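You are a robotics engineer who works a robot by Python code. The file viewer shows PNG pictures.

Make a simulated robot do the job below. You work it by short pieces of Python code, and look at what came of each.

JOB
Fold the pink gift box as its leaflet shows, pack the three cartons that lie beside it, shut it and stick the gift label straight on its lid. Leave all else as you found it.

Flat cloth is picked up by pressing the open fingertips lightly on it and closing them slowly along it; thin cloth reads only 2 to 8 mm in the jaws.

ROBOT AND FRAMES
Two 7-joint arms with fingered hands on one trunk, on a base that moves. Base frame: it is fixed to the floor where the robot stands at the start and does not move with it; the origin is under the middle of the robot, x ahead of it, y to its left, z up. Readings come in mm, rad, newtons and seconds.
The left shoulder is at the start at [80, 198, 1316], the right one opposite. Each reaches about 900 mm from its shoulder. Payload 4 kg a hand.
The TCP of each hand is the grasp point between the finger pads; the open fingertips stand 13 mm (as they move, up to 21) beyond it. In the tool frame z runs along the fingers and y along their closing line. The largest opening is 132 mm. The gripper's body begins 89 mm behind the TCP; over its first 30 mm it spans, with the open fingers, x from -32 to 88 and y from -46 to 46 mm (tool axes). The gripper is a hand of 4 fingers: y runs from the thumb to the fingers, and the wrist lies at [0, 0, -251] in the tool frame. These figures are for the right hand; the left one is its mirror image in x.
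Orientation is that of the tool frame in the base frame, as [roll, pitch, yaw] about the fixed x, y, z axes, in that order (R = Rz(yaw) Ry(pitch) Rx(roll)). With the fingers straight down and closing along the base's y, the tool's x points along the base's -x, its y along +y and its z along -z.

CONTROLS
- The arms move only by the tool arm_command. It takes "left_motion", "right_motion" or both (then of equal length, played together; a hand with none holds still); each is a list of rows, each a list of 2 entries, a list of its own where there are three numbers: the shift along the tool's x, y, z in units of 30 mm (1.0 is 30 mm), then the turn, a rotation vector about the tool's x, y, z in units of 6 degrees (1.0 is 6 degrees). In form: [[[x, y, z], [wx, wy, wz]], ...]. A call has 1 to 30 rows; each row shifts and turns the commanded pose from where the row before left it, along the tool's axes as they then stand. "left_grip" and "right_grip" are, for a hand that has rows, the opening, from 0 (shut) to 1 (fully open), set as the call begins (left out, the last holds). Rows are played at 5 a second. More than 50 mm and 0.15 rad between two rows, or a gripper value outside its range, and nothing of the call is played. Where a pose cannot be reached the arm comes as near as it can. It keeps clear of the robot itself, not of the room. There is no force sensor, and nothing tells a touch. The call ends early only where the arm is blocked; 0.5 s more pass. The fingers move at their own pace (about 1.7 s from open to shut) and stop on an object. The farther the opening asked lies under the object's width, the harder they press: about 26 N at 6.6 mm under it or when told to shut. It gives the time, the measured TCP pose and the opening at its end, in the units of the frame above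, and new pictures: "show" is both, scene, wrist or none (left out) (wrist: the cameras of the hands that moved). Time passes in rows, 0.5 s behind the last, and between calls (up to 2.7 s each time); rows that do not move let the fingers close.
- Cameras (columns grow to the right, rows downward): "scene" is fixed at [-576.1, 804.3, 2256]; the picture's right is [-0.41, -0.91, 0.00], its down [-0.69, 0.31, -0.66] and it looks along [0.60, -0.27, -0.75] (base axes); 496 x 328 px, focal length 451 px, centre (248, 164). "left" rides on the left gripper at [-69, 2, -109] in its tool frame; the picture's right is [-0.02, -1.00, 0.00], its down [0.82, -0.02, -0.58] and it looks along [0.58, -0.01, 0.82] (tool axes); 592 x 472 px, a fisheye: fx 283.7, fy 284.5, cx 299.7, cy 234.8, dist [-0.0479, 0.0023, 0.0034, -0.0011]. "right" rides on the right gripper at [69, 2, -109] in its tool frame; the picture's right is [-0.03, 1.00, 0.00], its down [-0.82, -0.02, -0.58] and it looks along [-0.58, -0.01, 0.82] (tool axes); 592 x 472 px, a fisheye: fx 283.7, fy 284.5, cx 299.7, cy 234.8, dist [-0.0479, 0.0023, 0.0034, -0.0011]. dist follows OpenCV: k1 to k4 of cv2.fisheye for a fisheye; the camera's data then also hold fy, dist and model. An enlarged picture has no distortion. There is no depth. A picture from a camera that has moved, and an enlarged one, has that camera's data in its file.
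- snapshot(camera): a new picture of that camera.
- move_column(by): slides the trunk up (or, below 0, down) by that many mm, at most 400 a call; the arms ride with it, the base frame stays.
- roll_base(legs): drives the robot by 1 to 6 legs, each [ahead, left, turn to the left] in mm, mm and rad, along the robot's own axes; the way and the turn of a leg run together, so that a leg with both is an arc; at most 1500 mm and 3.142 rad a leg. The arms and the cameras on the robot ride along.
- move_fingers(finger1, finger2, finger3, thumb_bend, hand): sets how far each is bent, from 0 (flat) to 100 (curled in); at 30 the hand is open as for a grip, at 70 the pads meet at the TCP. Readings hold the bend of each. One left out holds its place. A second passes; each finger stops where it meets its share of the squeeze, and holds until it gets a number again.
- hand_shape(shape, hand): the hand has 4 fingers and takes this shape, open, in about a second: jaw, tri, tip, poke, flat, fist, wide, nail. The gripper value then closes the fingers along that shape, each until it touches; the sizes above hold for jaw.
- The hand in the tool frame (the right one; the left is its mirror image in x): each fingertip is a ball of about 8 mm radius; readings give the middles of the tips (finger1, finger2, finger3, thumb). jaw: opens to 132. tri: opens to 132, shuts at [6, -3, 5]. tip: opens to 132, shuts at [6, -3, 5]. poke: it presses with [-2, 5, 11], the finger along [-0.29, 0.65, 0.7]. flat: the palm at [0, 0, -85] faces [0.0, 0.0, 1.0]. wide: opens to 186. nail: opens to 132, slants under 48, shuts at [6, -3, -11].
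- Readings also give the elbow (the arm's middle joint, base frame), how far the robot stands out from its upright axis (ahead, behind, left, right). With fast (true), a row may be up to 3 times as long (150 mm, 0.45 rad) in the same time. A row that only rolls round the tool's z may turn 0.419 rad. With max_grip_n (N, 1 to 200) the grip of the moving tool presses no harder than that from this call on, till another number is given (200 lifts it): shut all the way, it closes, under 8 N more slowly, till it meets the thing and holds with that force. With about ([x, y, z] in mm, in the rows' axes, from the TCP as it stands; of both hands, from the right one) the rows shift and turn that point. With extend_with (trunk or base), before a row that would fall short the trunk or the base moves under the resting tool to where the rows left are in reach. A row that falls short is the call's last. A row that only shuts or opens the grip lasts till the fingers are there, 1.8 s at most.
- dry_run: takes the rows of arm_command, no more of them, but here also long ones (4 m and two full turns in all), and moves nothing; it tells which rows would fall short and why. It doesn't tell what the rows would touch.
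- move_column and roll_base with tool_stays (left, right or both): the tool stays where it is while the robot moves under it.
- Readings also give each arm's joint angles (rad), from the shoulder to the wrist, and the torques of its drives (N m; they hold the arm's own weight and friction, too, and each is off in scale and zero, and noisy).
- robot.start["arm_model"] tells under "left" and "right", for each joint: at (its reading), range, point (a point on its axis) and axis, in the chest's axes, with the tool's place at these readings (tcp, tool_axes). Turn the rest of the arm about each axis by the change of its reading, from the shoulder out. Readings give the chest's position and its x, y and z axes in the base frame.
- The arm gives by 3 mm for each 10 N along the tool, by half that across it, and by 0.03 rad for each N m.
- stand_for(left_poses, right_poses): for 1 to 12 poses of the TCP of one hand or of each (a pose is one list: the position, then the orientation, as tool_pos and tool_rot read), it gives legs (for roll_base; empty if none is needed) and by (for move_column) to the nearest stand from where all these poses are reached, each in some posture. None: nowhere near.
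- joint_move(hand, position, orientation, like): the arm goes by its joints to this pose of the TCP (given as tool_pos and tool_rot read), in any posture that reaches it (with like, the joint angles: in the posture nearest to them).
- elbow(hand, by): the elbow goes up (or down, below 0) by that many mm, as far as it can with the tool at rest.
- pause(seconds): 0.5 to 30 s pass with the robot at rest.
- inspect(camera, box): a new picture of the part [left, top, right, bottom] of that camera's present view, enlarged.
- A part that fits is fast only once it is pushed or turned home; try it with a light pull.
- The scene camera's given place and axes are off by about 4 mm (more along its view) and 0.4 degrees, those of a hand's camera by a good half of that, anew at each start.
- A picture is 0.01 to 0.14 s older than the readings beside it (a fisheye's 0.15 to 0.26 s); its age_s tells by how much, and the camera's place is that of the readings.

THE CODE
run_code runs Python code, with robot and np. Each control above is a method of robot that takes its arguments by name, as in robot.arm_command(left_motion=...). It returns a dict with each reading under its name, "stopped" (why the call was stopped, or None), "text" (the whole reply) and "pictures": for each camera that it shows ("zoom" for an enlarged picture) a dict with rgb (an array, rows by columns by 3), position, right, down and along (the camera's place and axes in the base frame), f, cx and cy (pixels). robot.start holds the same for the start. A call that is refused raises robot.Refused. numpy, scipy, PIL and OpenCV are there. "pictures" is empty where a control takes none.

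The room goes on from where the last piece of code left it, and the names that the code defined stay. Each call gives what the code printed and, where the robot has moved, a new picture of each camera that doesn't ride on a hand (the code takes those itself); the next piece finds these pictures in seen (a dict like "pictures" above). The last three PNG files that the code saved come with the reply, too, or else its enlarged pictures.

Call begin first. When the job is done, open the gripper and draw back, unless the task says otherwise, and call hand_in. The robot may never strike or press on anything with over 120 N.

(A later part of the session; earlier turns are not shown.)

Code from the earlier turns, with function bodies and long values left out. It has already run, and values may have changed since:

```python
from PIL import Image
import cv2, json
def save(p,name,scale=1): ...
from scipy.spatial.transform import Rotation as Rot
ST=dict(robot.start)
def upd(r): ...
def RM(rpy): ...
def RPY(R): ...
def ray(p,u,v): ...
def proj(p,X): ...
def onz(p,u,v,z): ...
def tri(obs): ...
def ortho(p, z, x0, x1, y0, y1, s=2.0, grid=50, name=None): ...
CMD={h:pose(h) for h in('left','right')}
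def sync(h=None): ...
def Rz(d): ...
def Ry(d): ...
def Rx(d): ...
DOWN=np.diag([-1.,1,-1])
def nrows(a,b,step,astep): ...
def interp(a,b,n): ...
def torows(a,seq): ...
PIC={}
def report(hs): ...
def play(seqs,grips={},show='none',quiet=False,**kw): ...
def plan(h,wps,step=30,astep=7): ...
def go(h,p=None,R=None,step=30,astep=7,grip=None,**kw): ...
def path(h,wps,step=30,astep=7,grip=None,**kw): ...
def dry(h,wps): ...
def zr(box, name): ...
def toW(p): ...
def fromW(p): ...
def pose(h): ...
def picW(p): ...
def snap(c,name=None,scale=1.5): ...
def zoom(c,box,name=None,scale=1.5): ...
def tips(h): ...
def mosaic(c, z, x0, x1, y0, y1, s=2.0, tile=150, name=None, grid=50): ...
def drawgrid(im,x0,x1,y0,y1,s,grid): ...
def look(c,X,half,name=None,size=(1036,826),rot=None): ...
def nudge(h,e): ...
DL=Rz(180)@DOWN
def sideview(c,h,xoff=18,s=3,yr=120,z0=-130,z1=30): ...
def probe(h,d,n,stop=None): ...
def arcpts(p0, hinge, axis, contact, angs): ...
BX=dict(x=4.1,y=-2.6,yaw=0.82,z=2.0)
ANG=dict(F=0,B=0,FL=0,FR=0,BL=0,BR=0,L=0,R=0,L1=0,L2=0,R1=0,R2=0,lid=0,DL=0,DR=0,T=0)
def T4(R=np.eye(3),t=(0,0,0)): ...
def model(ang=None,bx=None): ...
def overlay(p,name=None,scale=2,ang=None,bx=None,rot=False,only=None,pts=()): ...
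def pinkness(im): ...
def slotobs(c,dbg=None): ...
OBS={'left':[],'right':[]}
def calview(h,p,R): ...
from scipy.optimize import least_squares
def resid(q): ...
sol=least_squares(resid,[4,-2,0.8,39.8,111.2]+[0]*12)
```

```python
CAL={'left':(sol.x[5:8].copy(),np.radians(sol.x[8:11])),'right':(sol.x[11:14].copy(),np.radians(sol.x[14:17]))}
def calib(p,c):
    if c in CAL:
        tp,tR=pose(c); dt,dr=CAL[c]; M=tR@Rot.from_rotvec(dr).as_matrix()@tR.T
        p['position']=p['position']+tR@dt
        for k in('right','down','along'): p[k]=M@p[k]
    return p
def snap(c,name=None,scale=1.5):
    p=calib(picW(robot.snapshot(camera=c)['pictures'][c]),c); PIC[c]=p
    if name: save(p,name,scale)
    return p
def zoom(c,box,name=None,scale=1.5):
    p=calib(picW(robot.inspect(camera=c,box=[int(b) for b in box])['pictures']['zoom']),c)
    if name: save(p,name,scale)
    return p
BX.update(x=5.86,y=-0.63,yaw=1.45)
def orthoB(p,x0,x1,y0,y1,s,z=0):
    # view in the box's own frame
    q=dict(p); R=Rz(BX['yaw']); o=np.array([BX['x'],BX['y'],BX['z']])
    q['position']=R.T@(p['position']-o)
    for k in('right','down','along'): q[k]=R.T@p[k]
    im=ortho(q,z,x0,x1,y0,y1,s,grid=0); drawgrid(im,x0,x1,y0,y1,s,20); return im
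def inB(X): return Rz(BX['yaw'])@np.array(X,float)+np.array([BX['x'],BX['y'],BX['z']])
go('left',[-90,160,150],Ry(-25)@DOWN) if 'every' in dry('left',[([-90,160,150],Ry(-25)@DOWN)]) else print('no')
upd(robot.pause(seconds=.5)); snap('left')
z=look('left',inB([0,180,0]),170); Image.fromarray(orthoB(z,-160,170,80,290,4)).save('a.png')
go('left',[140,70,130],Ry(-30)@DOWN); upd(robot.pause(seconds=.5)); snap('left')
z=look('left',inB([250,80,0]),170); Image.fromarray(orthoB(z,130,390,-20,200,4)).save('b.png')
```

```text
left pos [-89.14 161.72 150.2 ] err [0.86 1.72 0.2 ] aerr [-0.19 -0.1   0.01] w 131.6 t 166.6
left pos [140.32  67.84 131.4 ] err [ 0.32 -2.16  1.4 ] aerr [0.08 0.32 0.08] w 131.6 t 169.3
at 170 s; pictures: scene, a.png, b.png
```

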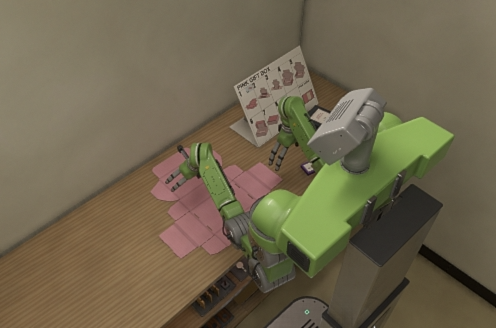

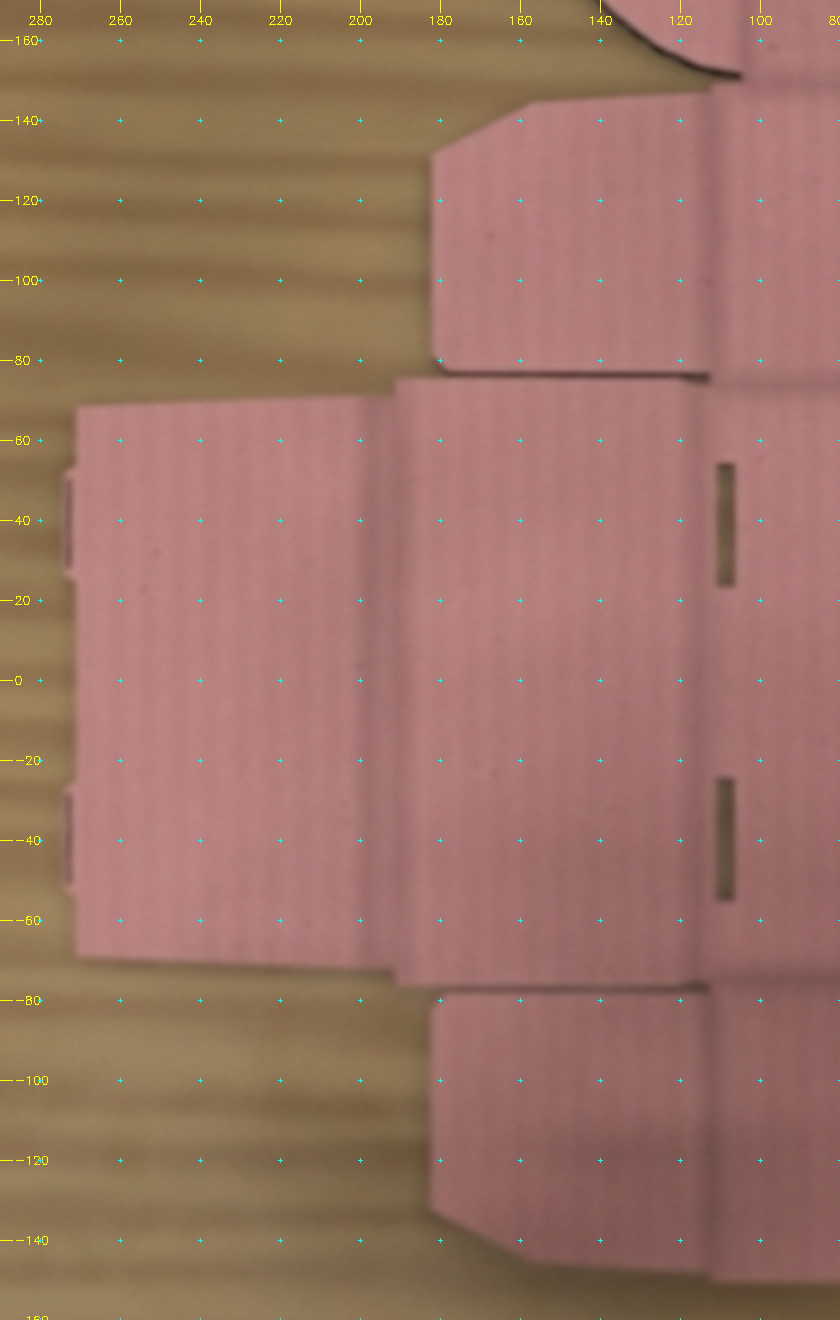

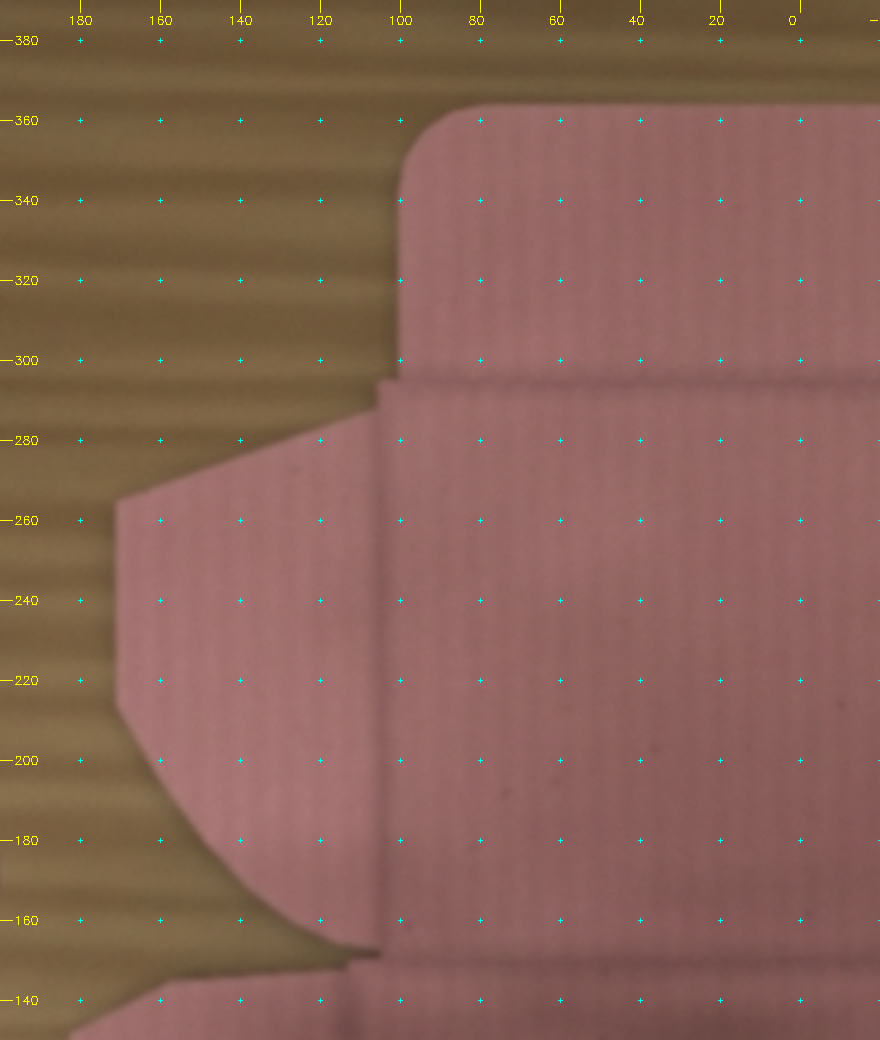

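```python
HD,HW=74.3,116.0
def model(ang=None,bx=None):
    a=dict(ANG); a.update(ang or {}); b=dict(BX); b.update(bx or {})
    B=T4(Rz(b['yaw']),(b['x'],b['y'],b['z'])); F={}; P={}
    def ch(par,t,yaw,an): return par@T4(Rz(yaw),t)@T4(Ry(-an))
    F['floor']=B; P['floor']=[(-HD,-HW),(HD,-HW),(HD,HW),(-HD,HW)]
    for i,(sx,sy) in enumerate([(1,1),(1,-1),(-1,1),(-1,-1)]):
        F['s%d'%i]=B; P['s%d'%i]=[(sx*23.8,sy*107),(sx*54.6,sy*107),(sx*54.6,sy*111.6),(sx*23.8,sy*111.6)]
    F['F']=ch(B,(-HD,0,0),180,a['F']); P['F']=[(0,-112.7),(75.3,-112.7),(75.3,-10.5),(68,-8),(64.8,0),(68,8),(75.3,10.5),(75.3,112.7),(0,112.7)]
    F['B']=ch(B,(HD,0,0),0,a['B']); P['B']=[(0,-112.7),(75.2,-112.7),(75.2,112.7),(0,112.7)]
    ear=[(0,3),(66,3),(70,7),(70,57.5),(45,70.5),(0,73.3)]
    for n,par,s in(('FL','F',-1),('FR','F',1),('BL','B',1),('BR','B',-1)):
        F[n]=ch(F[par],(0,s*112.7,0),90*s,a[n]); P[n]=[(x,-s*y) for x,y in ear]
    for n,s in(('L',1),('R',-1)):
        F[n]=ch(B,(0,s*HW,0),90*s,a[n]); P[n]=[(0,-76),(75.3,-76),(75.3,76),(0,76)]
        F[n+'1']=ch(F[n],(75.3,0,0),0,a[n+'1']); P[n+'1']=[(0,-71.7),(7.2,-71.7),(7.2,71.7),(0,71.7)]
        F[n+'2']=ch(F[n+'1'],(7.2,0,0),0,a[n+'2']); P[n+'2']=[(0,-71.7),(73,-69),(73,-54),(76,-52),(76,-26.5),(73,-24.5),(73,24.5),(76,26.5),(76,52),(73,54),(73,69),(0,71.7)]
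    F['lid']=ch(F['B'],(75.2,0,0),0,a['lid']); P['lid']=[(0,-105),(145,-105),(145,105),(0,105)]
    dust=[(0,2.5),(10,4.5),(22,10),(33,18),(48,35),(66,64.5),(66,115),(0,139)]
    for n,s in(('DL',1),('DR',-1)):
        F[n]=ch(F['lid'],(0,s*105,0),90*s,a[n]); P[n]=[(x,-s*y) for x,y in dust]
    F['T']=ch(F['lid'],(145,0,0),0,a['T']); P['T']=[(0,-100.5),(47,-100.5),(57,-98),(66,-90),(69.5,-78),(69.5,78),(66,90),(57,98),(47,100.5),(0,100.5)]
    return F,{n:(F[n]@np.array([[x,y,0,1] for x,y in P[n]]).T).T[:,:3] for n in P}
def hook(h):
    upd(robot.hand_shape(shape='nail',hand=h)); go(h,grip=0.3,quiet=True); upd(robot.pause(seconds=1.0))
    for _ in range(3):
        upd(robot.move_fingers(finger3=100,thumb_bend=100,hand=h)); upd(robot.pause(seconds=1.2))
        if min(ST[h+'_bend'][2:])>95: break
    print(ST[h+'_bend'],ST[h+'_fingertips'])
path('left',[([30,40,120],Rz(-90)@DOWN),([30,0,60],DL)],quiet=True)
go('left',[30,0,20],quiet=True)
probe('left',[0,0,-3],5)
go('right',[-135,-50,60],Rz(91.4)@DOWN); hook('right')
```

```text
cmd [30.  0. 17.] err [0.52 0.13 1.2 ] tipz [13.53 14.   13.27 13.1 ] tq [-1.71 11.2  15.14  7.9  -0.11  0.11 -0.03]
cmd [30.  0. 14.] err [-0.05 -0.01  1.2 ] tipz [10.53 11.   10.27 10.1 ] tq [-1.56 11.21 14.69  7.53 -0.13  0.1   0.1 ]
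cmd [30.  0. 11.] err [ 0.31 -0.54  3.8 ] tipz [ 9.87 10.42 10.13 10.18] tq [-1.49  9.73 12.23  6.33  0.01  0.3  -0.1 ]
cmd [30.  0.  8.] err [ 0.88 -0.4   6.  ] tipz [9.18 9.8  8.62 9.2 ] tq [-1.45  7.59 10.33  5.53  0.13  0.4   0.03]
cmd [30.  0.  5.] err [ 1.08 -0.78  8.7 ] tipz [9.11 9.3  8.59 8.99] tq [-1.74  6.08  8.82  5.29  0.01  0.64  0.09]
right pos [-136.11  -50.61   59.7 ] err [-1.11 -0.61 -0.3 ] aerr [-0.11 -0.15  0.08] w 132.0 t 183.0
[63.0, 62.0, 100.0, 100.0] [[18.6, 26.9, -11.1], [-18.1, 27.9, -11.3], [-17.8, 21.0, -43.8], [18.7, 29.0, -38.9]]
at 190 s; pictures: scene
```

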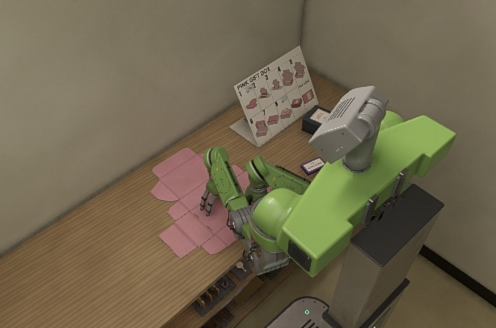

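```python
go('left',[30,0,0],quiet=True)
go('right',[-128,-45,5],quiet=True); go('right',[-128,-45,-4],step=3,quiet=True)
probe('right',[3,0,0],6); print(ST['right_fingertips'])
ims=[]
def strip(c,X,half,ang=None):
    snap(c); z=look(c,X,half); return overlay(z,scale=0.8,ang=ang,rot=(c=='right'))
ims.append(strip('right',inB([-120,-110,0]),150))
for i in range(5):
    probe('right',[0.1*i,0,2],1); ims.append(strip('right',inB([-120,-110,0]),150))
Image.fromarray(np.vstack([np.hstack(ims[i:i+3]) for i in(0,3)])).save('a.png')
```

```text
cmd [-125.  -45.   -4.] err [-0.8  -0.76  1.3 ] tipz [ 8.37  8.49 41.01 36.16] tq [ 0.69  4.35  8.99  5.27 -0.17 -0.28 -0.06]
cmd [-122.  -45.   -4.] err [ 0.3  -0.05  1.6 ] tipz [ 8.69  8.82 41.33 36.49] tq [-0.23  4.45  9.5   4.81  0.1  -0.16 -0.02]
cmd [-119.  -45.   -4.] err [-2.28 -0.7   1.9 ] tipz [ 9.79  9.12 41.63 36.79] tq [-0.3   4.74  9.32  5.43 -0.14 -0.59 -0.02]
cmd [-116.  -45.   -4.] err [-1.69 -1.3   2.6 ] tipz [ 9.8   9.16 42.37 37.5 ] tq [ 0.46  5.55  9.94  6.   -0.64 -1.17 -0.03]
cmd [-113.  -45.   -4.] err [-3.91 -0.81  2.5 ] tipz [ 8.17  8.43 42.32 37.46] tq [ 0.59  5.91  9.97  5.87 -0.91 -1.51 -0.05]
cmd [-110.  -45.   -4.] err [-4.12 -1.26  3.2 ] tipz [ 9.28  9.51 43.06 38.27] tq [ 1.27  6.87  9.91  5.73 -1.56 -2.56 -0.02]
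[[18.2, 31.6, -9.9], [-18.2, 31.5, -10.2], [-17.8, 21.0, -43.8], [18.7, 29.0, -38.9]]
cmd [-110.  -45.   -2.] err [-4.23 -0.59  1.6 ] tipz [ 9.68  9.91 43.46 38.67] tq [ 1.4   6.71 10.6   6.9  -1.24 -2.18  0.03]
cmd [-109.9  -45.     0. ] err [-3.1  -2.03  0.5 ] tipz [10.52 10.75 44.32 39.51] tq [ 0.8   7.4  11.3   6.91 -1.17 -1.94  0.01]
cmd [-109.7  -45.     2. ] err [-3.7  -0.64  0.5 ] tipz [12.52 12.75 46.32 41.51] tq [ 1.37  7.81 11.57  7.52 -1.17 -1.75 -0.08]
cmd [-109.4  -45.     4. ] err [-3.21 -0.78 -0.8 ] tipz [13.14 13.33 46.93 42.14] tq [ 0.42  7.11 12.07  7.21 -0.64 -1.38 -0.02]
cmd [-109.  -45.    6.] err [-4.24 -0.8  -0.1 ] tipz [14.93 16.03 49.63 44.84] tq [ 1.04  7.83 12.05  7.11 -1.2  -1.82 -0.05]
at 200 s; pictures: scene, a.png
```

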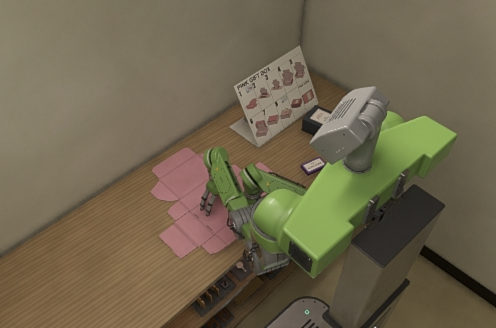

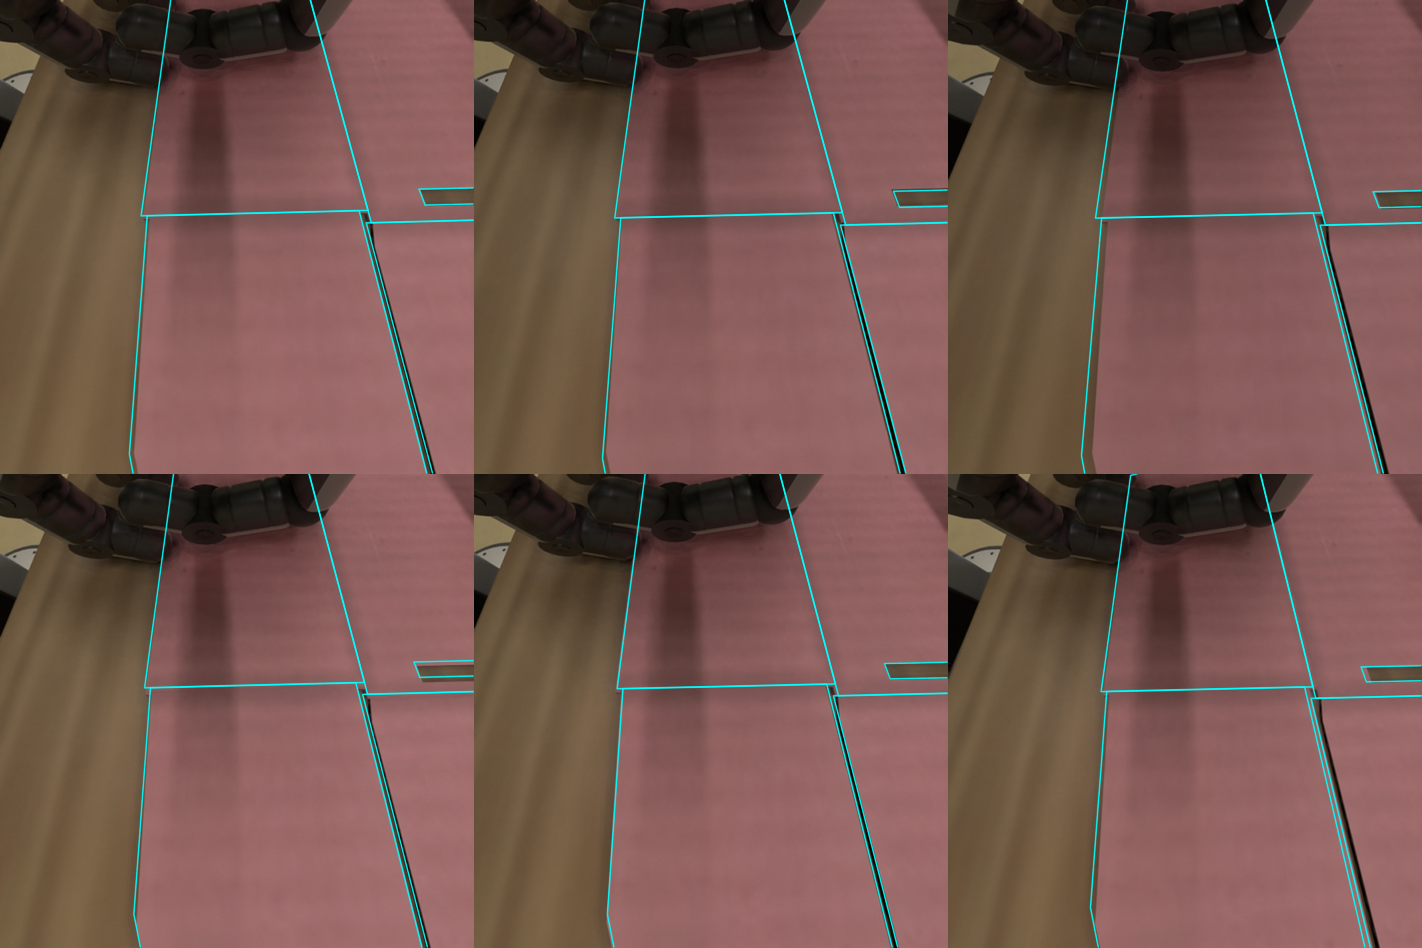

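```python
Rr=CMD['right'][1]
def fw(th,dl=8.5): 
    t=np.radians(th); return np.array([-67.3-(75.3-dl)*np.cos(t)+23.5,-45,-2.5+(75.3-dl*0.5)*np.sin(t)])
for a0,a1 in((8,20),(22,34),(36,46)):
    play({'right':[(fw(t),Rr) for t in np.arange(a0,a1+.1,2)]}); print(ST['right_joint torques'],ST['right_fingertips'][:2])
overlay(snap('right'),'r.png',ang=dict(F=46),rot=True)
snap('scene'); overlay(look('scene',[-50,50,0],70),'s.png',ang=dict(F=46));
```

```text
right pos [-106.    -44.07   22.1 ] err [0.57 0.93 0.3 ] aerr [-0.17 -0.21  0.08] w 13.1 t 202.0
[0.24, 5.38, 9.43, 5.53, -0.1, -0.05, -0.1] [[18.2, 26.6, -10.3], [-18.4, 27.0, -10.9]]
right pos [-100.5   -45.58   37.8 ] err [-1.32 -0.58  0.57] aerr [-0.17 -0.21  0.08] w 13.1 t 203.8
[0.14, 5.78, 9.49, 5.16, -0.11, -0.08, -0.1] [[18.2, 26.6, -10.3], [-18.4, 27.0, -10.9]]
right pos [-90.41 -45.79  49.  ] err [-0.2  -0.79  0.39] aerr [-0.05 -0.21  0.08] w 13.1 t 205.4
[-0.04, 5.77, 9.91, 5.33, -0.06, -0.17, -0.05] [[18.2, 26.6, -10.3], [-18.4, 27.0, -10.9]]
at 205 s; pictures: scene, r.png, s.png
```

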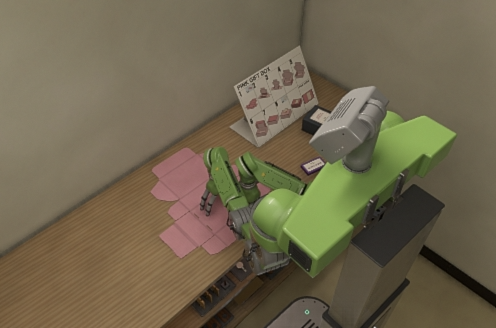

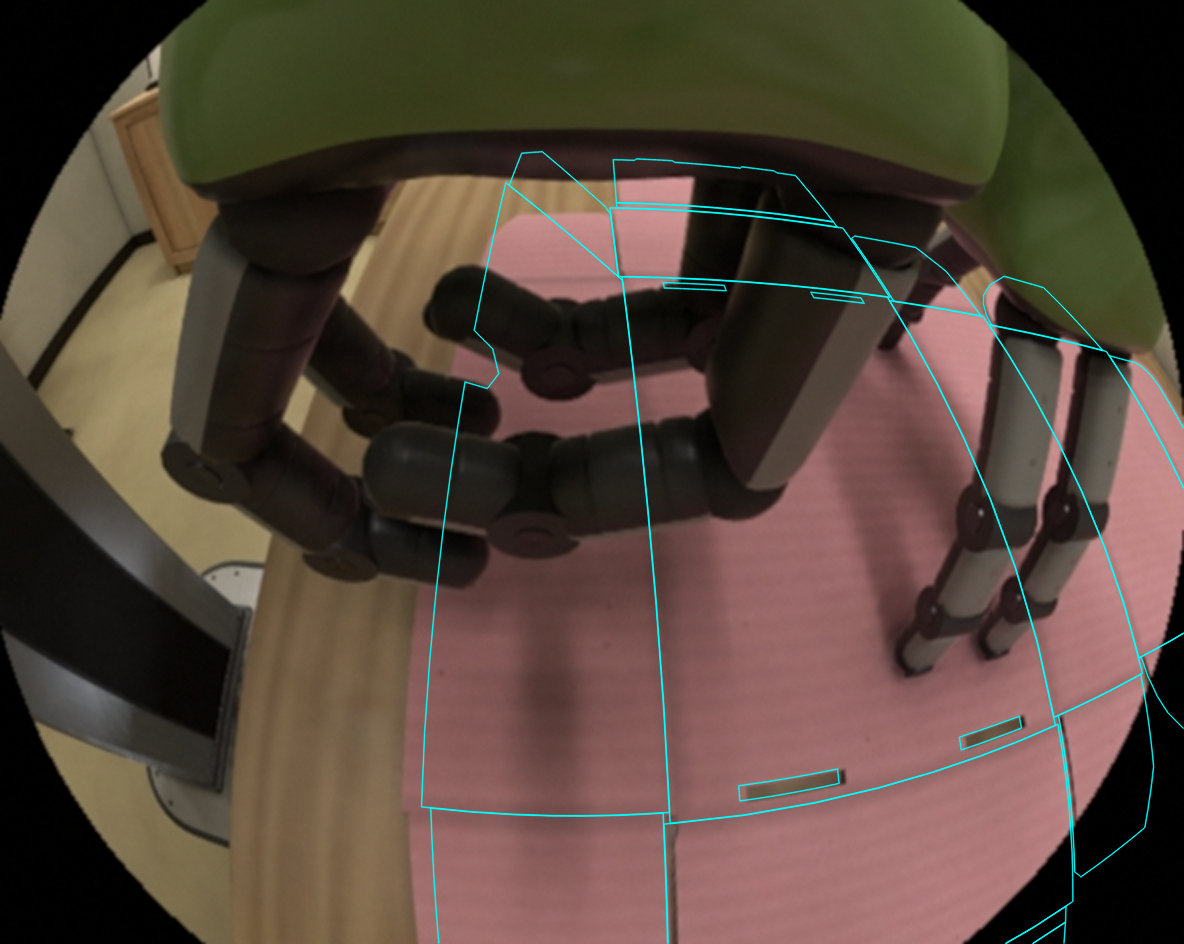

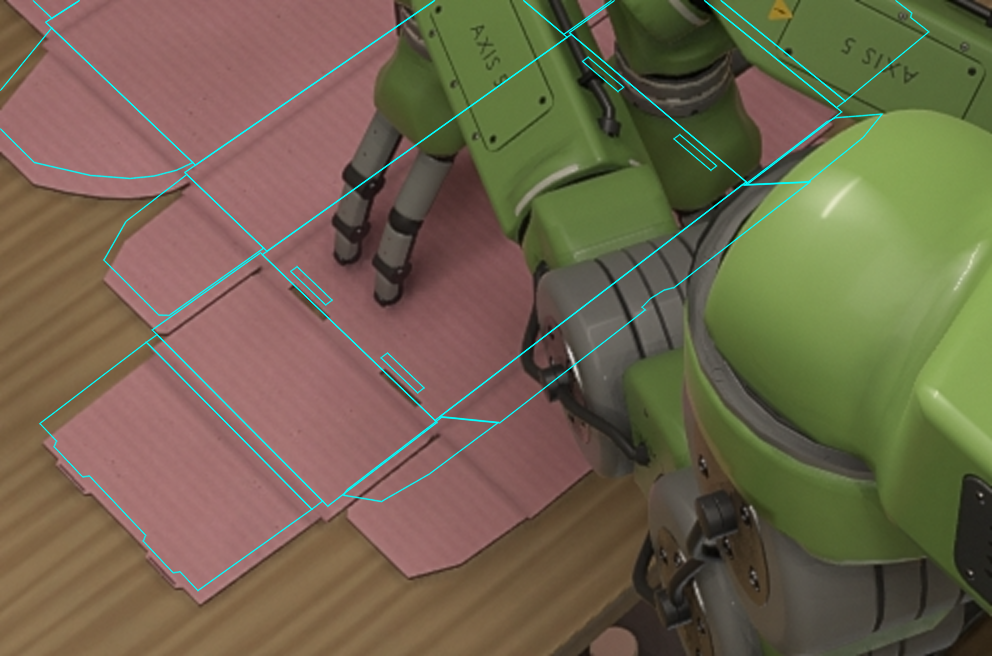

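```python
def minrot(a,b):
    v=np.cross(a,b); s=np.linalg.norm(v)
    return np.eye(3) if s<1e-9 else Rot.from_rotvec(v/s*np.arctan2(s,a@b)).as_matrix()
ZZ=np.array([0,0,1.])
def hookR(n):
    n=np.array(n,float); y=-n; z=-ZZ; return np.stack([np.cross(y,z),y,z],1)
def walkpose(h,E,n,uA,hA,uB,hB,sgn=1):
    # finger A (tool x=18*sgn) stands at edge point E; finger B is the other one
    R0=hookR(n); a=R0[:,0]*sgn; du=(uA-uB)/36; dh=(hA-hB)/36
    d=a*np.sqrt(1-du*du-dh*dh)+np.array(n)*du+ZZ*dh
    R=minrot(a,d)@R0; A=np.array([E[0],E[1],0])+np.array(n)*uA+ZZ*hA
    return (A-R@np.array([18*sgn,23,-2.2]),R)
def walkseq(h,E,n,keys,sgn=1):
    seq=[]
    for (a,_),(b,m) in zip(keys[:-1],keys[1:]):
        for i in range(1,m+1):
            seq.append(walkpose(h,E,n,*(np.array(a)+(np.array(b)-np.array(a))*i/m),sgn=sgn))
    return seq
n=Rz(BX['yaw'])[:,0]; E=inB([-149.6,-70,0])
ps=walkpose('right',E,n,-6,15,-19,15); go('right',*ps,quiet=True)
ps=walkpose('right',E,n,-6,-1,-19,-1); go('right',*ps,step=5); print(ST['right_joint torques'],tips('right')[:2])
play({'right':walkseq('right',E,n,[((-6,-1,-19,-1),0),((7,-1,-7,-1),4)])}); print(ST['right_joint torques'],tips('right')[:2],ST['right_fingertips'][:2])
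snap('right','r.png')
```

```text
right pos [-134.27  -49.41   -1.6 ] err [-0.66 -0.32  1.6 ] aerr [-0.04  0.08 -0.05] w 12.5 t 208.0
[-0.45, 4.15, 9.93, 5.86, -0.12, -0.12, -0.03] [[-151.83  -76.42    8.74]
 [-166.24  -42.77    9.34]]
right pos [-124.75  -46.09   -2.4 ] err [-3.36  2.25  0.8 ] aerr [-0.13  0.29 -0.28] w 13.8 t 209.3
[1.79, 5.56, 9.84, 5.71, -2.07, -2.13, -0.25] [[-146.93  -75.26    6.68]
 [-156.85  -40.27    8.65]] [[17.6, 32.2, -8.9], [-18.4, 27.0, -10.9]]
at 209 s; pictures: scene, r.png
```

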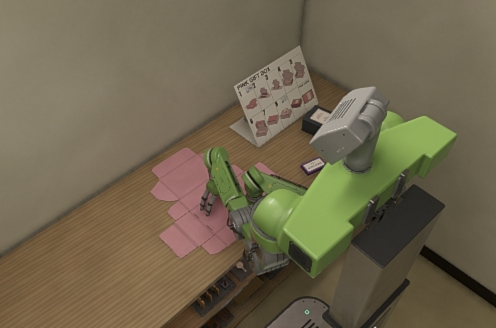

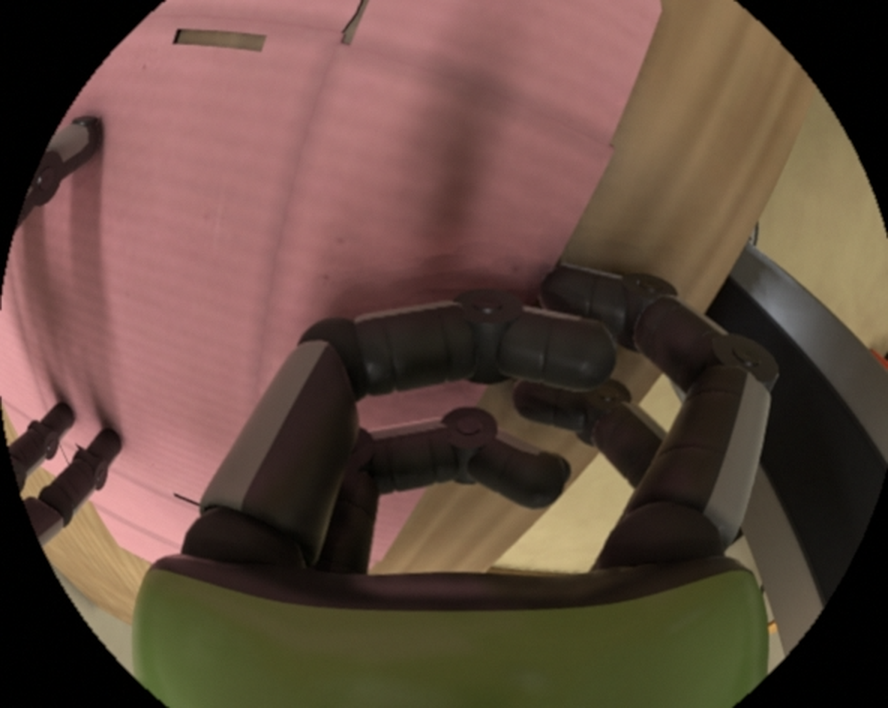

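```python
play({'right':walkseq('right',E,n,[((7,-1,-7,-1),0),((7.5,12,-6,0),4),((7.5,12,6,0),4),((4,12,12,4),3)])}); print(ST['right_joint torques'],tips('right')[:2],ST['right_fingertips'][:2])
overlay(snap('right'),'r.png',ang=dict(F=15),rot=True)
snap('scene'); look('scene',[-50,50,0],70,'s.png');
```

```text
right pos [-124.37  -47.88   -2.4 ] err [-12.51  14.26  -8.84] aerr [ 8.67  3.28 35.19] w 14.7 t 210.1
[0.7, 5.94, 10.83, 6.25, -1.72, -1.71, -0.16] [[-146.41  -76.53    8.7 ]
 [-155.39  -41.14    7.39]] [[18.0, 31.9, -9.4], [-18.0, 25.8, -10.7]]
at 210 s; pictures: scene, r.png, s.png
```

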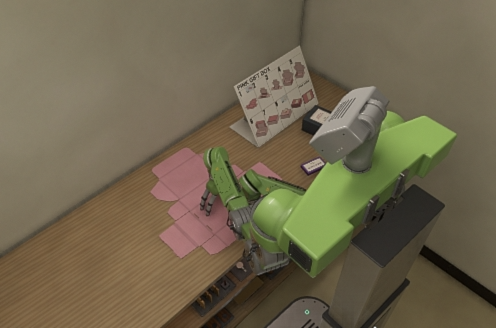

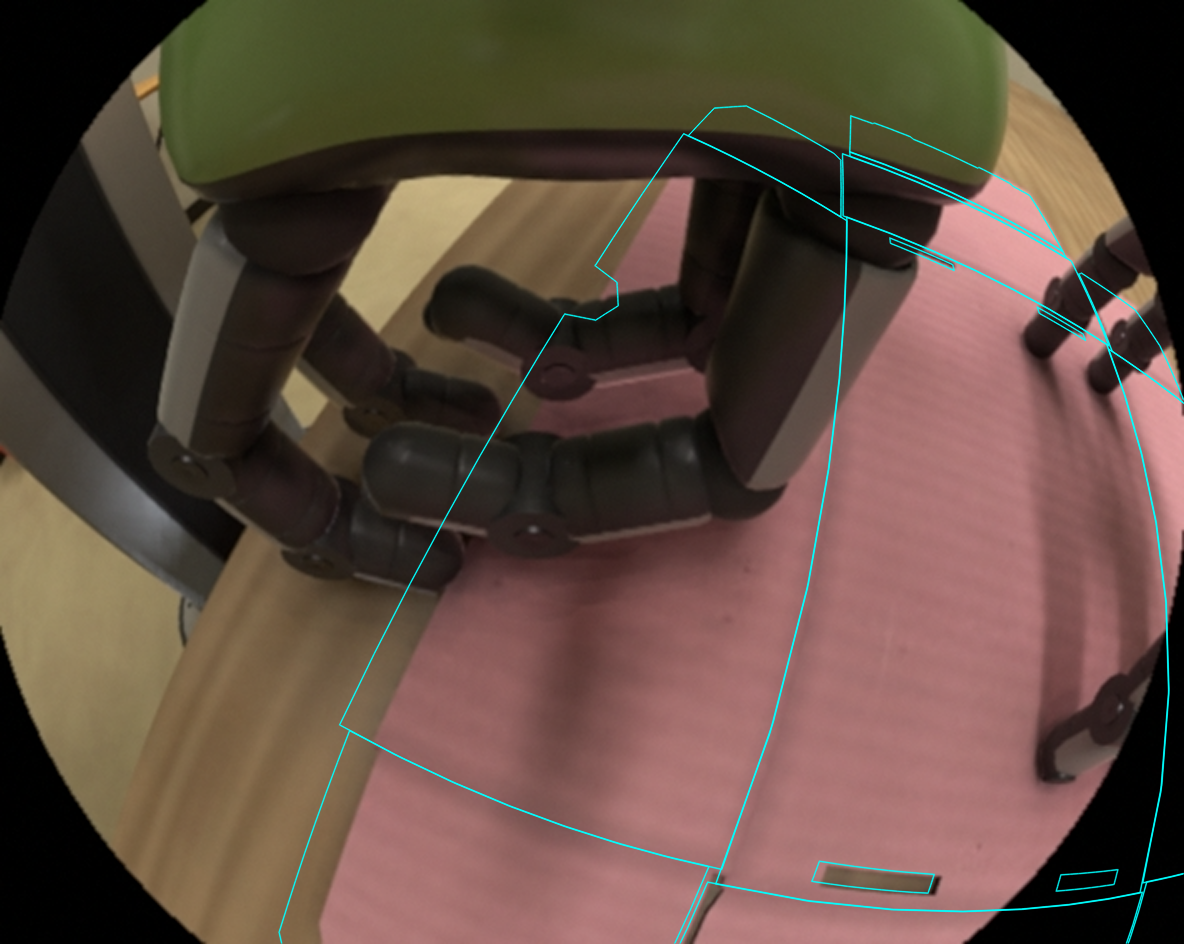

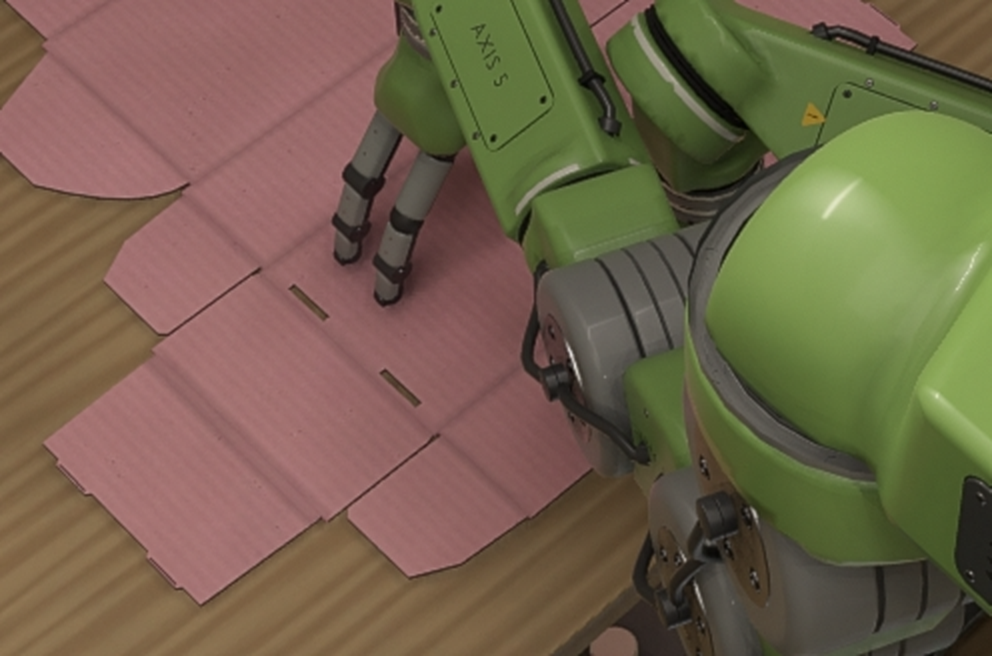

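```python
print(ST['text'][:500])
sync('right'); p,R=CMD['right']
go('right',p+[-12,0,0],quiet=True); go('right',CMD['right'][0]+[0,0,25]); sync('right')
def play(seqs,grips={},show='none',quiet=False,**kw):
    n=max(len(s) for s in seqs.values())
    seqs={h:list(s)+[s[-1]]*(n-len(s)) for h,s in seqs.items()}
    for i in range(0,n,30):
        a={}
        for h,s in seqs.items():
            a[h+'_motion']=torows(CMD[h],s[i:i+30])
            if i==0 and grips.get(h) is not None: a[h+'_grip']=float(grips[h])
        r=upd(robot.arm_command(**a,**kw))
        for h,s in seqs.items(): CMD[h]=s[i:i+30][-1]
        head=r['text'].split('time_s')[0].strip()
        if r['stopped'] or head:
            print('NOTE:',r['stopped'],head[:500]); report(seqs)
            if r['stopped'] or 'short' in head:
                for h in seqs: sync(h)
                raise RuntimeError('motion ended early')
    if not quiet: report(seqs)
    return r
def dryseq(seqs):
    n=max(len(s) for s in seqs.values()); a={}
    for h,s in seqs.items():
        s=list(s)+[s[-1]]*(n-len(s))
        if n>30: s=[s[int(round(i))] for i in np.linspace(0,n-1,30)]
        a[h+'_motion']=torows(CMD[h],s)
    t=robot.dry_run(**a)['text']; return '\n'.join(l for l in t.split('\n') if 'fingertips' not in l)
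def settle(h,k=3):
    # re-estimate the commanded pose in free air from several readings
    es=[];rs=[]
    for i in range(k):
        p0,R0=CMD[h]; play({h:[(p0+[0,0,1.5],R0),(p0,R0)]},quiet=True); p,R=pose(h); es.append(p-p0); rs.append(Rot.from_matrix(R@R0.T).as_rotvec())
    CMD[h]=(CMD[h][0]+np.mean(es,0),Rot.from_rotvec(np.mean(rs,0)).as_matrix()@CMD[h][1]); return np.array(es)
print(settle('right'))
```

```text
time_s: 210.1
left_tool_pos: [450.3, 459.6, 814.1]
left_tool_rot: [-3.141, -0.008, 0.302]
left_width: 132.1
left_shape: jaw
left_bend: [30.0, 30.0, 30.0, 30.0]
left_fingertips: [[-17.7, 73.7, 5.1], [18.0, 73.8, 5.0], [18.1, -74.2, 5.0], [-18.0, -73.5, 4.3]]
left_joint angles: [-0.368, 0.342, 0.614, 0.672, 0.649, -1.981, -0.55]
left_joint torques: [-1.61, 2.21, 3.16, 1.92, 0.3, 0.35, -0.09]
left_elbow: [143.5, 480.5, 1084.7]
right_tool_pos: [314.5, 368.3, 797.6]
right_tool_rot: [3.127, -0.07, -0.
right pos [-134.61  -48.15   22.1 ] err [ 1.76 -0.27 -0.5 ] aerr [-0.02 -0.38  0.25] w 13.0 t 211.9
[[ 0.29 -0.09  0.5 ]
 [-0.97 -0.75  0.4 ]
 [-0.55 -0.77  0.1 ]]
at 214 s; pictures: scene
```

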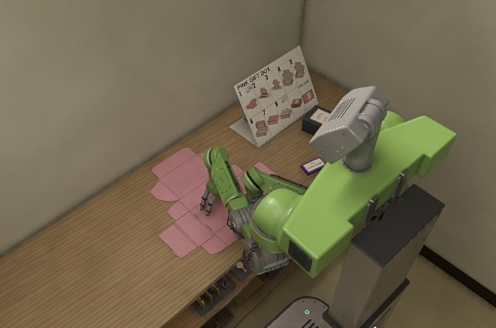

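```python
KEYS=('time_s','left_','right_','trunk travel','robot x','stands out','chest ')
def odd(r): return '\n'.join(l for l in r['text'].split('\n') if l.strip() and not l.startswith(KEYS))
def play(seqs,grips={},show='none',quiet=False,**kw):
    n=max(len(s) for s in seqs.values())
    seqs={h:list(s)+[s[-1]]*(n-len(s)) for h,s in seqs.items()}
    for i in range(0,n,30):
        a={}
        for h,s in seqs.items():
            a[h+'_motion']=torows(CMD[h],s[i:i+30])
            if i==0 and grips.get(h) is not None: a[h+'_grip']=float(grips[h])
        r=upd(robot.arm_command(**a,**kw))
        for h,s in seqs.items(): CMD[h]=s[i:i+30][-1]
        head=odd(r)
        bad=any(np.linalg.norm(pose(h)[0]-CMD[h][0])>25 or np.linalg.norm(Rot.from_matrix(pose(h)[1].T@CMD[h][1]).as_rotvec())>0.12 for h in seqs)
        if r['stopped'] or head or bad:
            print('NOTE:',r['stopped'],head[:600],[k for k in r if not k.startswith(KEYS)]); report(seqs)
            if r['stopped'] or 'short' in head or bad:
                for h in seqs: sync(h)
                raise RuntimeError('motion ended early')
    if not quiet: report(seqs)
    return r
print(ST['text'][-400:])
E=inB([-149.6,-30,0])
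s1=plan('right',[walkpose('right',E,n,-6,15,-19,15,sgn=-1),walkpose('right',E,n,-6,-1,-19,-1,sgn=-1)])
s2=walkseq('right',E,n,[((-6,-1,-19,-1),0),((7,-1,-7,-1),2),((7.5,12,-6,0),3),((7.5,12,6,0),3),((4,12,12,4),3)],sgn=-1)
print(dryseq({'right':s1+s2}))
E=inB([-149.6,-70,0])
s1=plan('right',[walkpose('right',E,n,-6,15,-19,15),walkpose('right',E,n,-6,-1,-19,-1)])
s2=walkseq('right',E,n,[((-6,-1,-19,-1),0),((7,-1,-7,-1),2),((7.5,12,-6,0),3),((7.5,12,6,0),3),((4,12,12,4),3)])
print(dryseq({'right':s1+s2}))
```

```text
-0.67, 3.91, 9.43, 6.08, -0.1, -0.29, 0.0]
right_elbow: [84.6, 158.7, 1051.9]
right joints allow a turn about the tool's z of: [4.014, -2.443]
trunk travel left (down, up): [-719.0, 121.0]
robot x, y, heading: [-87.5, 282.0, 0.303]
stands out: [625.0, 275.0, 285.0, 314.0]
chest position: [-89.3, 281.3, 1309.2]
chest axes: [[0.955, 0.2966, 0.0009], [-0.2966, 0.955, 0.0002], [-0.0008, -0.0005, 1.0]]
every row is in reach
right hand would fall short: row 6, 7, 8, 9, 10 (row 6: the arm would meet the other arm; short by 2.0 mm and 0.122 rad; the last pose is in reach with the trunk moved by -100.0 mm; with extend_with the robot looks for a place from which the rows are in reach)
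at 214 s; pictures: scene
```

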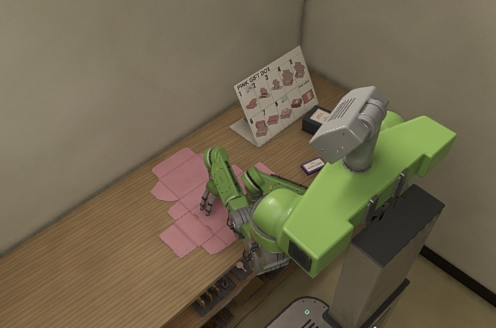

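```python
KEYS=KEYS+('right joints allow','left joints allow')
E=inB([-149.6,-40,0])
go('right',*walkpose('right',E,n,-6,15,-19,15,sgn=-1),quiet=True)
go('right',*walkpose('right',E,n,-6,-1,-19,-1,sgn=-1),step=5); print(ST['right_joint torques'],tips('right')[:2])
play({'right':walkseq('right',E,n,[((-6,-1,-19,-1),0),((7,-1,-7,-1),4)],sgn=-1)}); print(ST['right_joint torques'],tips('right')[:2],ST['right_fingertips'][:2])
play({'right':walkseq('right',E,n,[((7,-1,-7,-1),0),((7.5,12,-6,0),4),((7.5,12,6,0),4),((4,12,12,4),3)],sgn=-1)}); print(ST['right_joint torques'],tips('right')[:2],ST['right_fingertips'][:2])
overlay(snap('right'),'r.png',ang=dict(F=15),rot=True)
snap('scene'); look('scene',[-50,50,0],70,'s.png');
```

```text
right pos [-132.42  -70.72   -2.3 ] err [ 0.68 -1.46  0.9 ] aerr [0.05 0.32 0.11] w 13.0 t 217.9
[0.18, 4.29, 9.27, 6.02, 0.0, -0.16, -0.03] [[-164.28  -78.68    8.77]
 [-150.53  -44.84    8.53]]
right pos [-123.11  -71.42   -1.2 ] err [-2.26 -2.04  2.  ] aerr [0.14 0.53 0.91] w 13.0 t 219.2
[-0.24, 6.39, 10.82, 6.49, 0.07, -1.33, 0.15] [[-155.05  -78.89    9.98]
 [-147.17  -43.29    9.39]] [[18.2, 27.4, -10.9], [-17.9, 32.5, -10.3]]
right pos [-114.63  -53.95    7.3 ] err [-2.59  1.17  0.86] aerr [ 0.14  0.58 -0.02] w 16.1 t 221.8
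[1.56, 6.89, 11.24, 6.52, -0.86, -1.66, -0.31] [[-144.13  -81.88   11.46]
 [-144.54  -45.69   22.36]] [[18.2, 35.4, -9.1], [-18.5, 26.7, -11.6]]
at 222 s; pictures: scene, r.png, s.png
```

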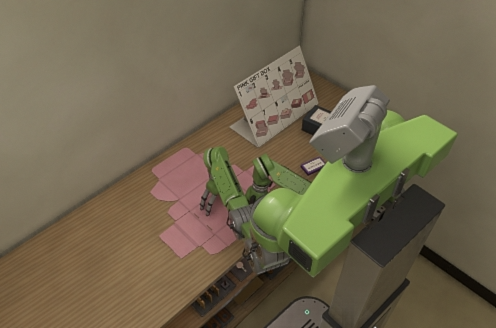

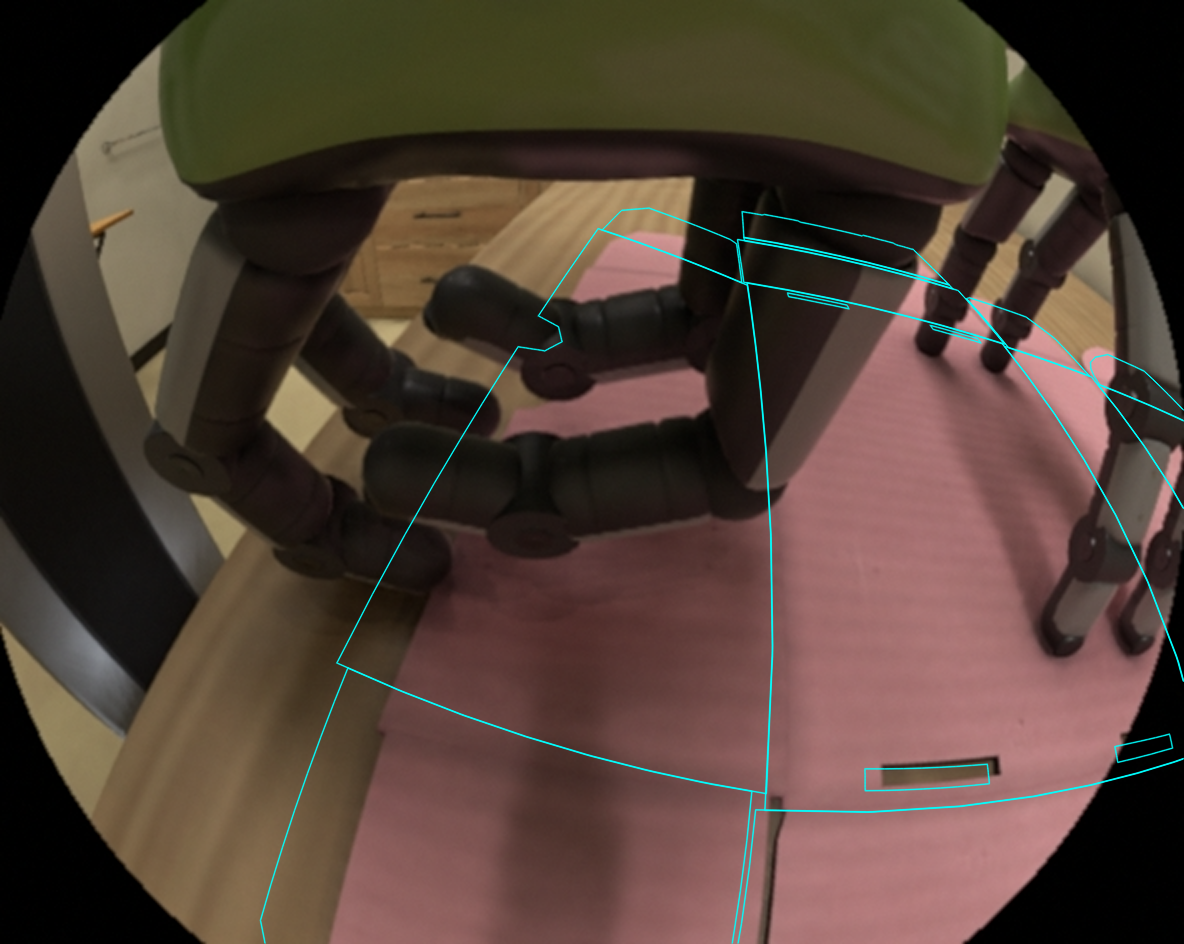

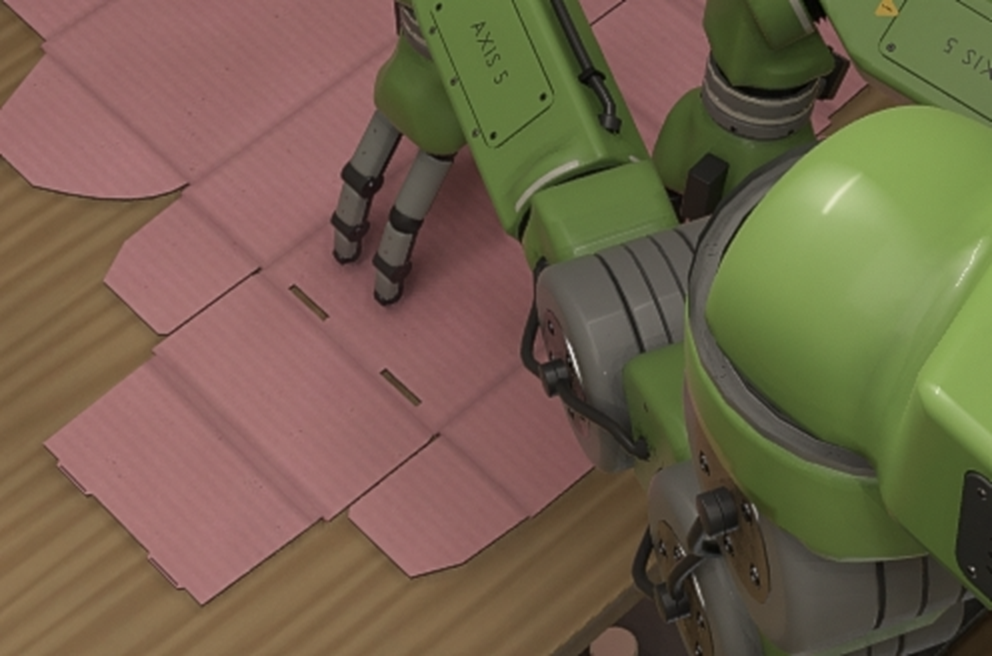

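```python
go('right',CMD['right'][0]+[-16,0,0],step=6,quiet=True)
go('right',[-170,-80,70],Rz(91.4)@DOWN,quiet=True); upd(robot.pause(seconds=.5))
p=snap('right'); ortho(p,0,-280,-60,-260,100,s=3,grid=20,name='a.png')
o=slotobs('right'); F,P=model(); print([(i,(X-P['s%d'%i].mean(0))[:2].round(1).tolist()) for i,X,_,_ in o])
p=snap('right'); ortho(p,0,-280,-60,-260,100,s=3,grid=20,name='a.png');
```

```text
[(1, [3.3, 0.5]), (3, [3.0, -0.4])]
at 225 s; pictures: scene, a.png
```

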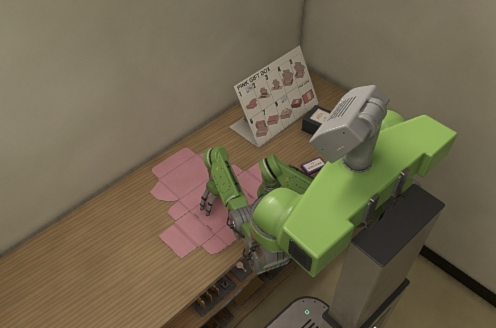

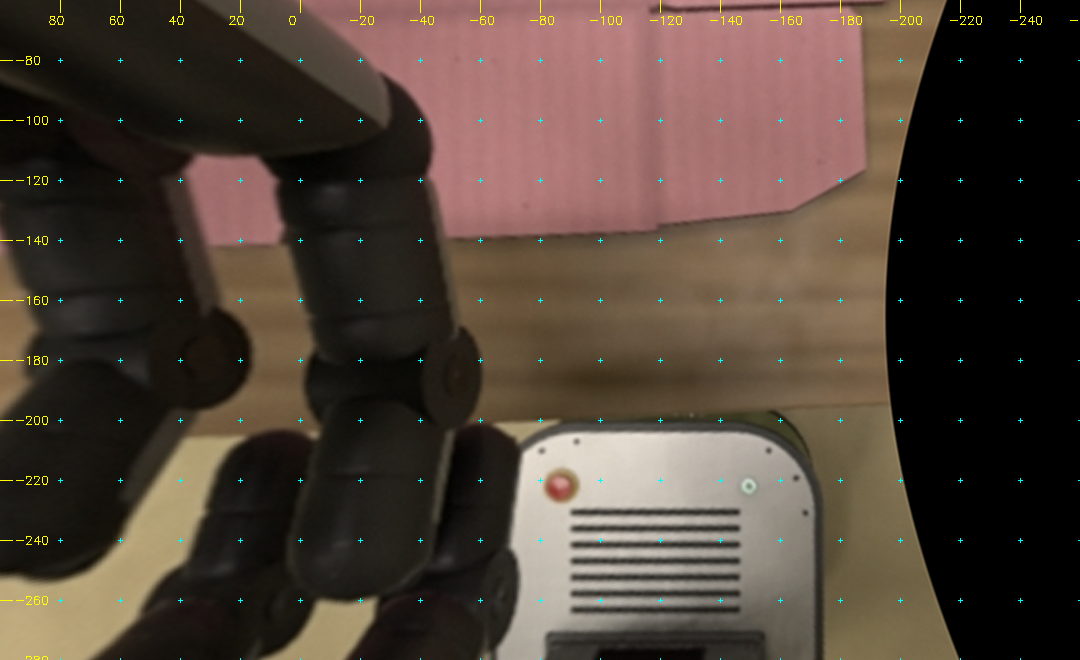

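```python
def fitbox(o,update=True):
    A=np.array([[ (1,1),(1,-1),(-1,1),(-1,-1)][i] for i,_,_,_ in o])*np.array([39.2,109.3]); Bm=np.array([X[:2] for _,X,_,_ in o])
    def f(q): return np.r_[((A@Rz(q[2])[:2,:2].T+q[:2])-Bm).ravel(),0.02*(q[2]-BX['yaw'])]
    s=least_squares(f,[BX['x'],BX['y'],BX['yaw']]); print('box',s.x,'n',len(o),'res',np.abs(s.fun).max().round(2))
    if update: BX.update(x=s.x[0],y=s.x[1],yaw=s.x[2])
go('right',[-170,-160,70],quiet=True)
go('left',[30,0,8],step=4,quiet=True)
go('left',[-60,0,8],step=8)
print(ST['left_joint torques'])
BX.update(x=8-90,yaw=2)
o=slotobs('right')+slotobs('left'); fitbox(o)
overlay(snap('right'),'r.png',rot=True);overlay(snap('left'),'l.png',rot=True);
```

```text
left pos [-57.13  -1.16  14.7 ] err [ 2.87 -1.16  6.7 ] aerr [-0.21 -0.57 -0.17] w 131.7 t 229.7
[-2.11, 3.62, 8.11, 4.26, 0.76, -0.23, -0.01]
box [-93.58  -2.11   2.  ] n 1 res 0.0
at 231 s; pictures: scene, r.png, l.png
```

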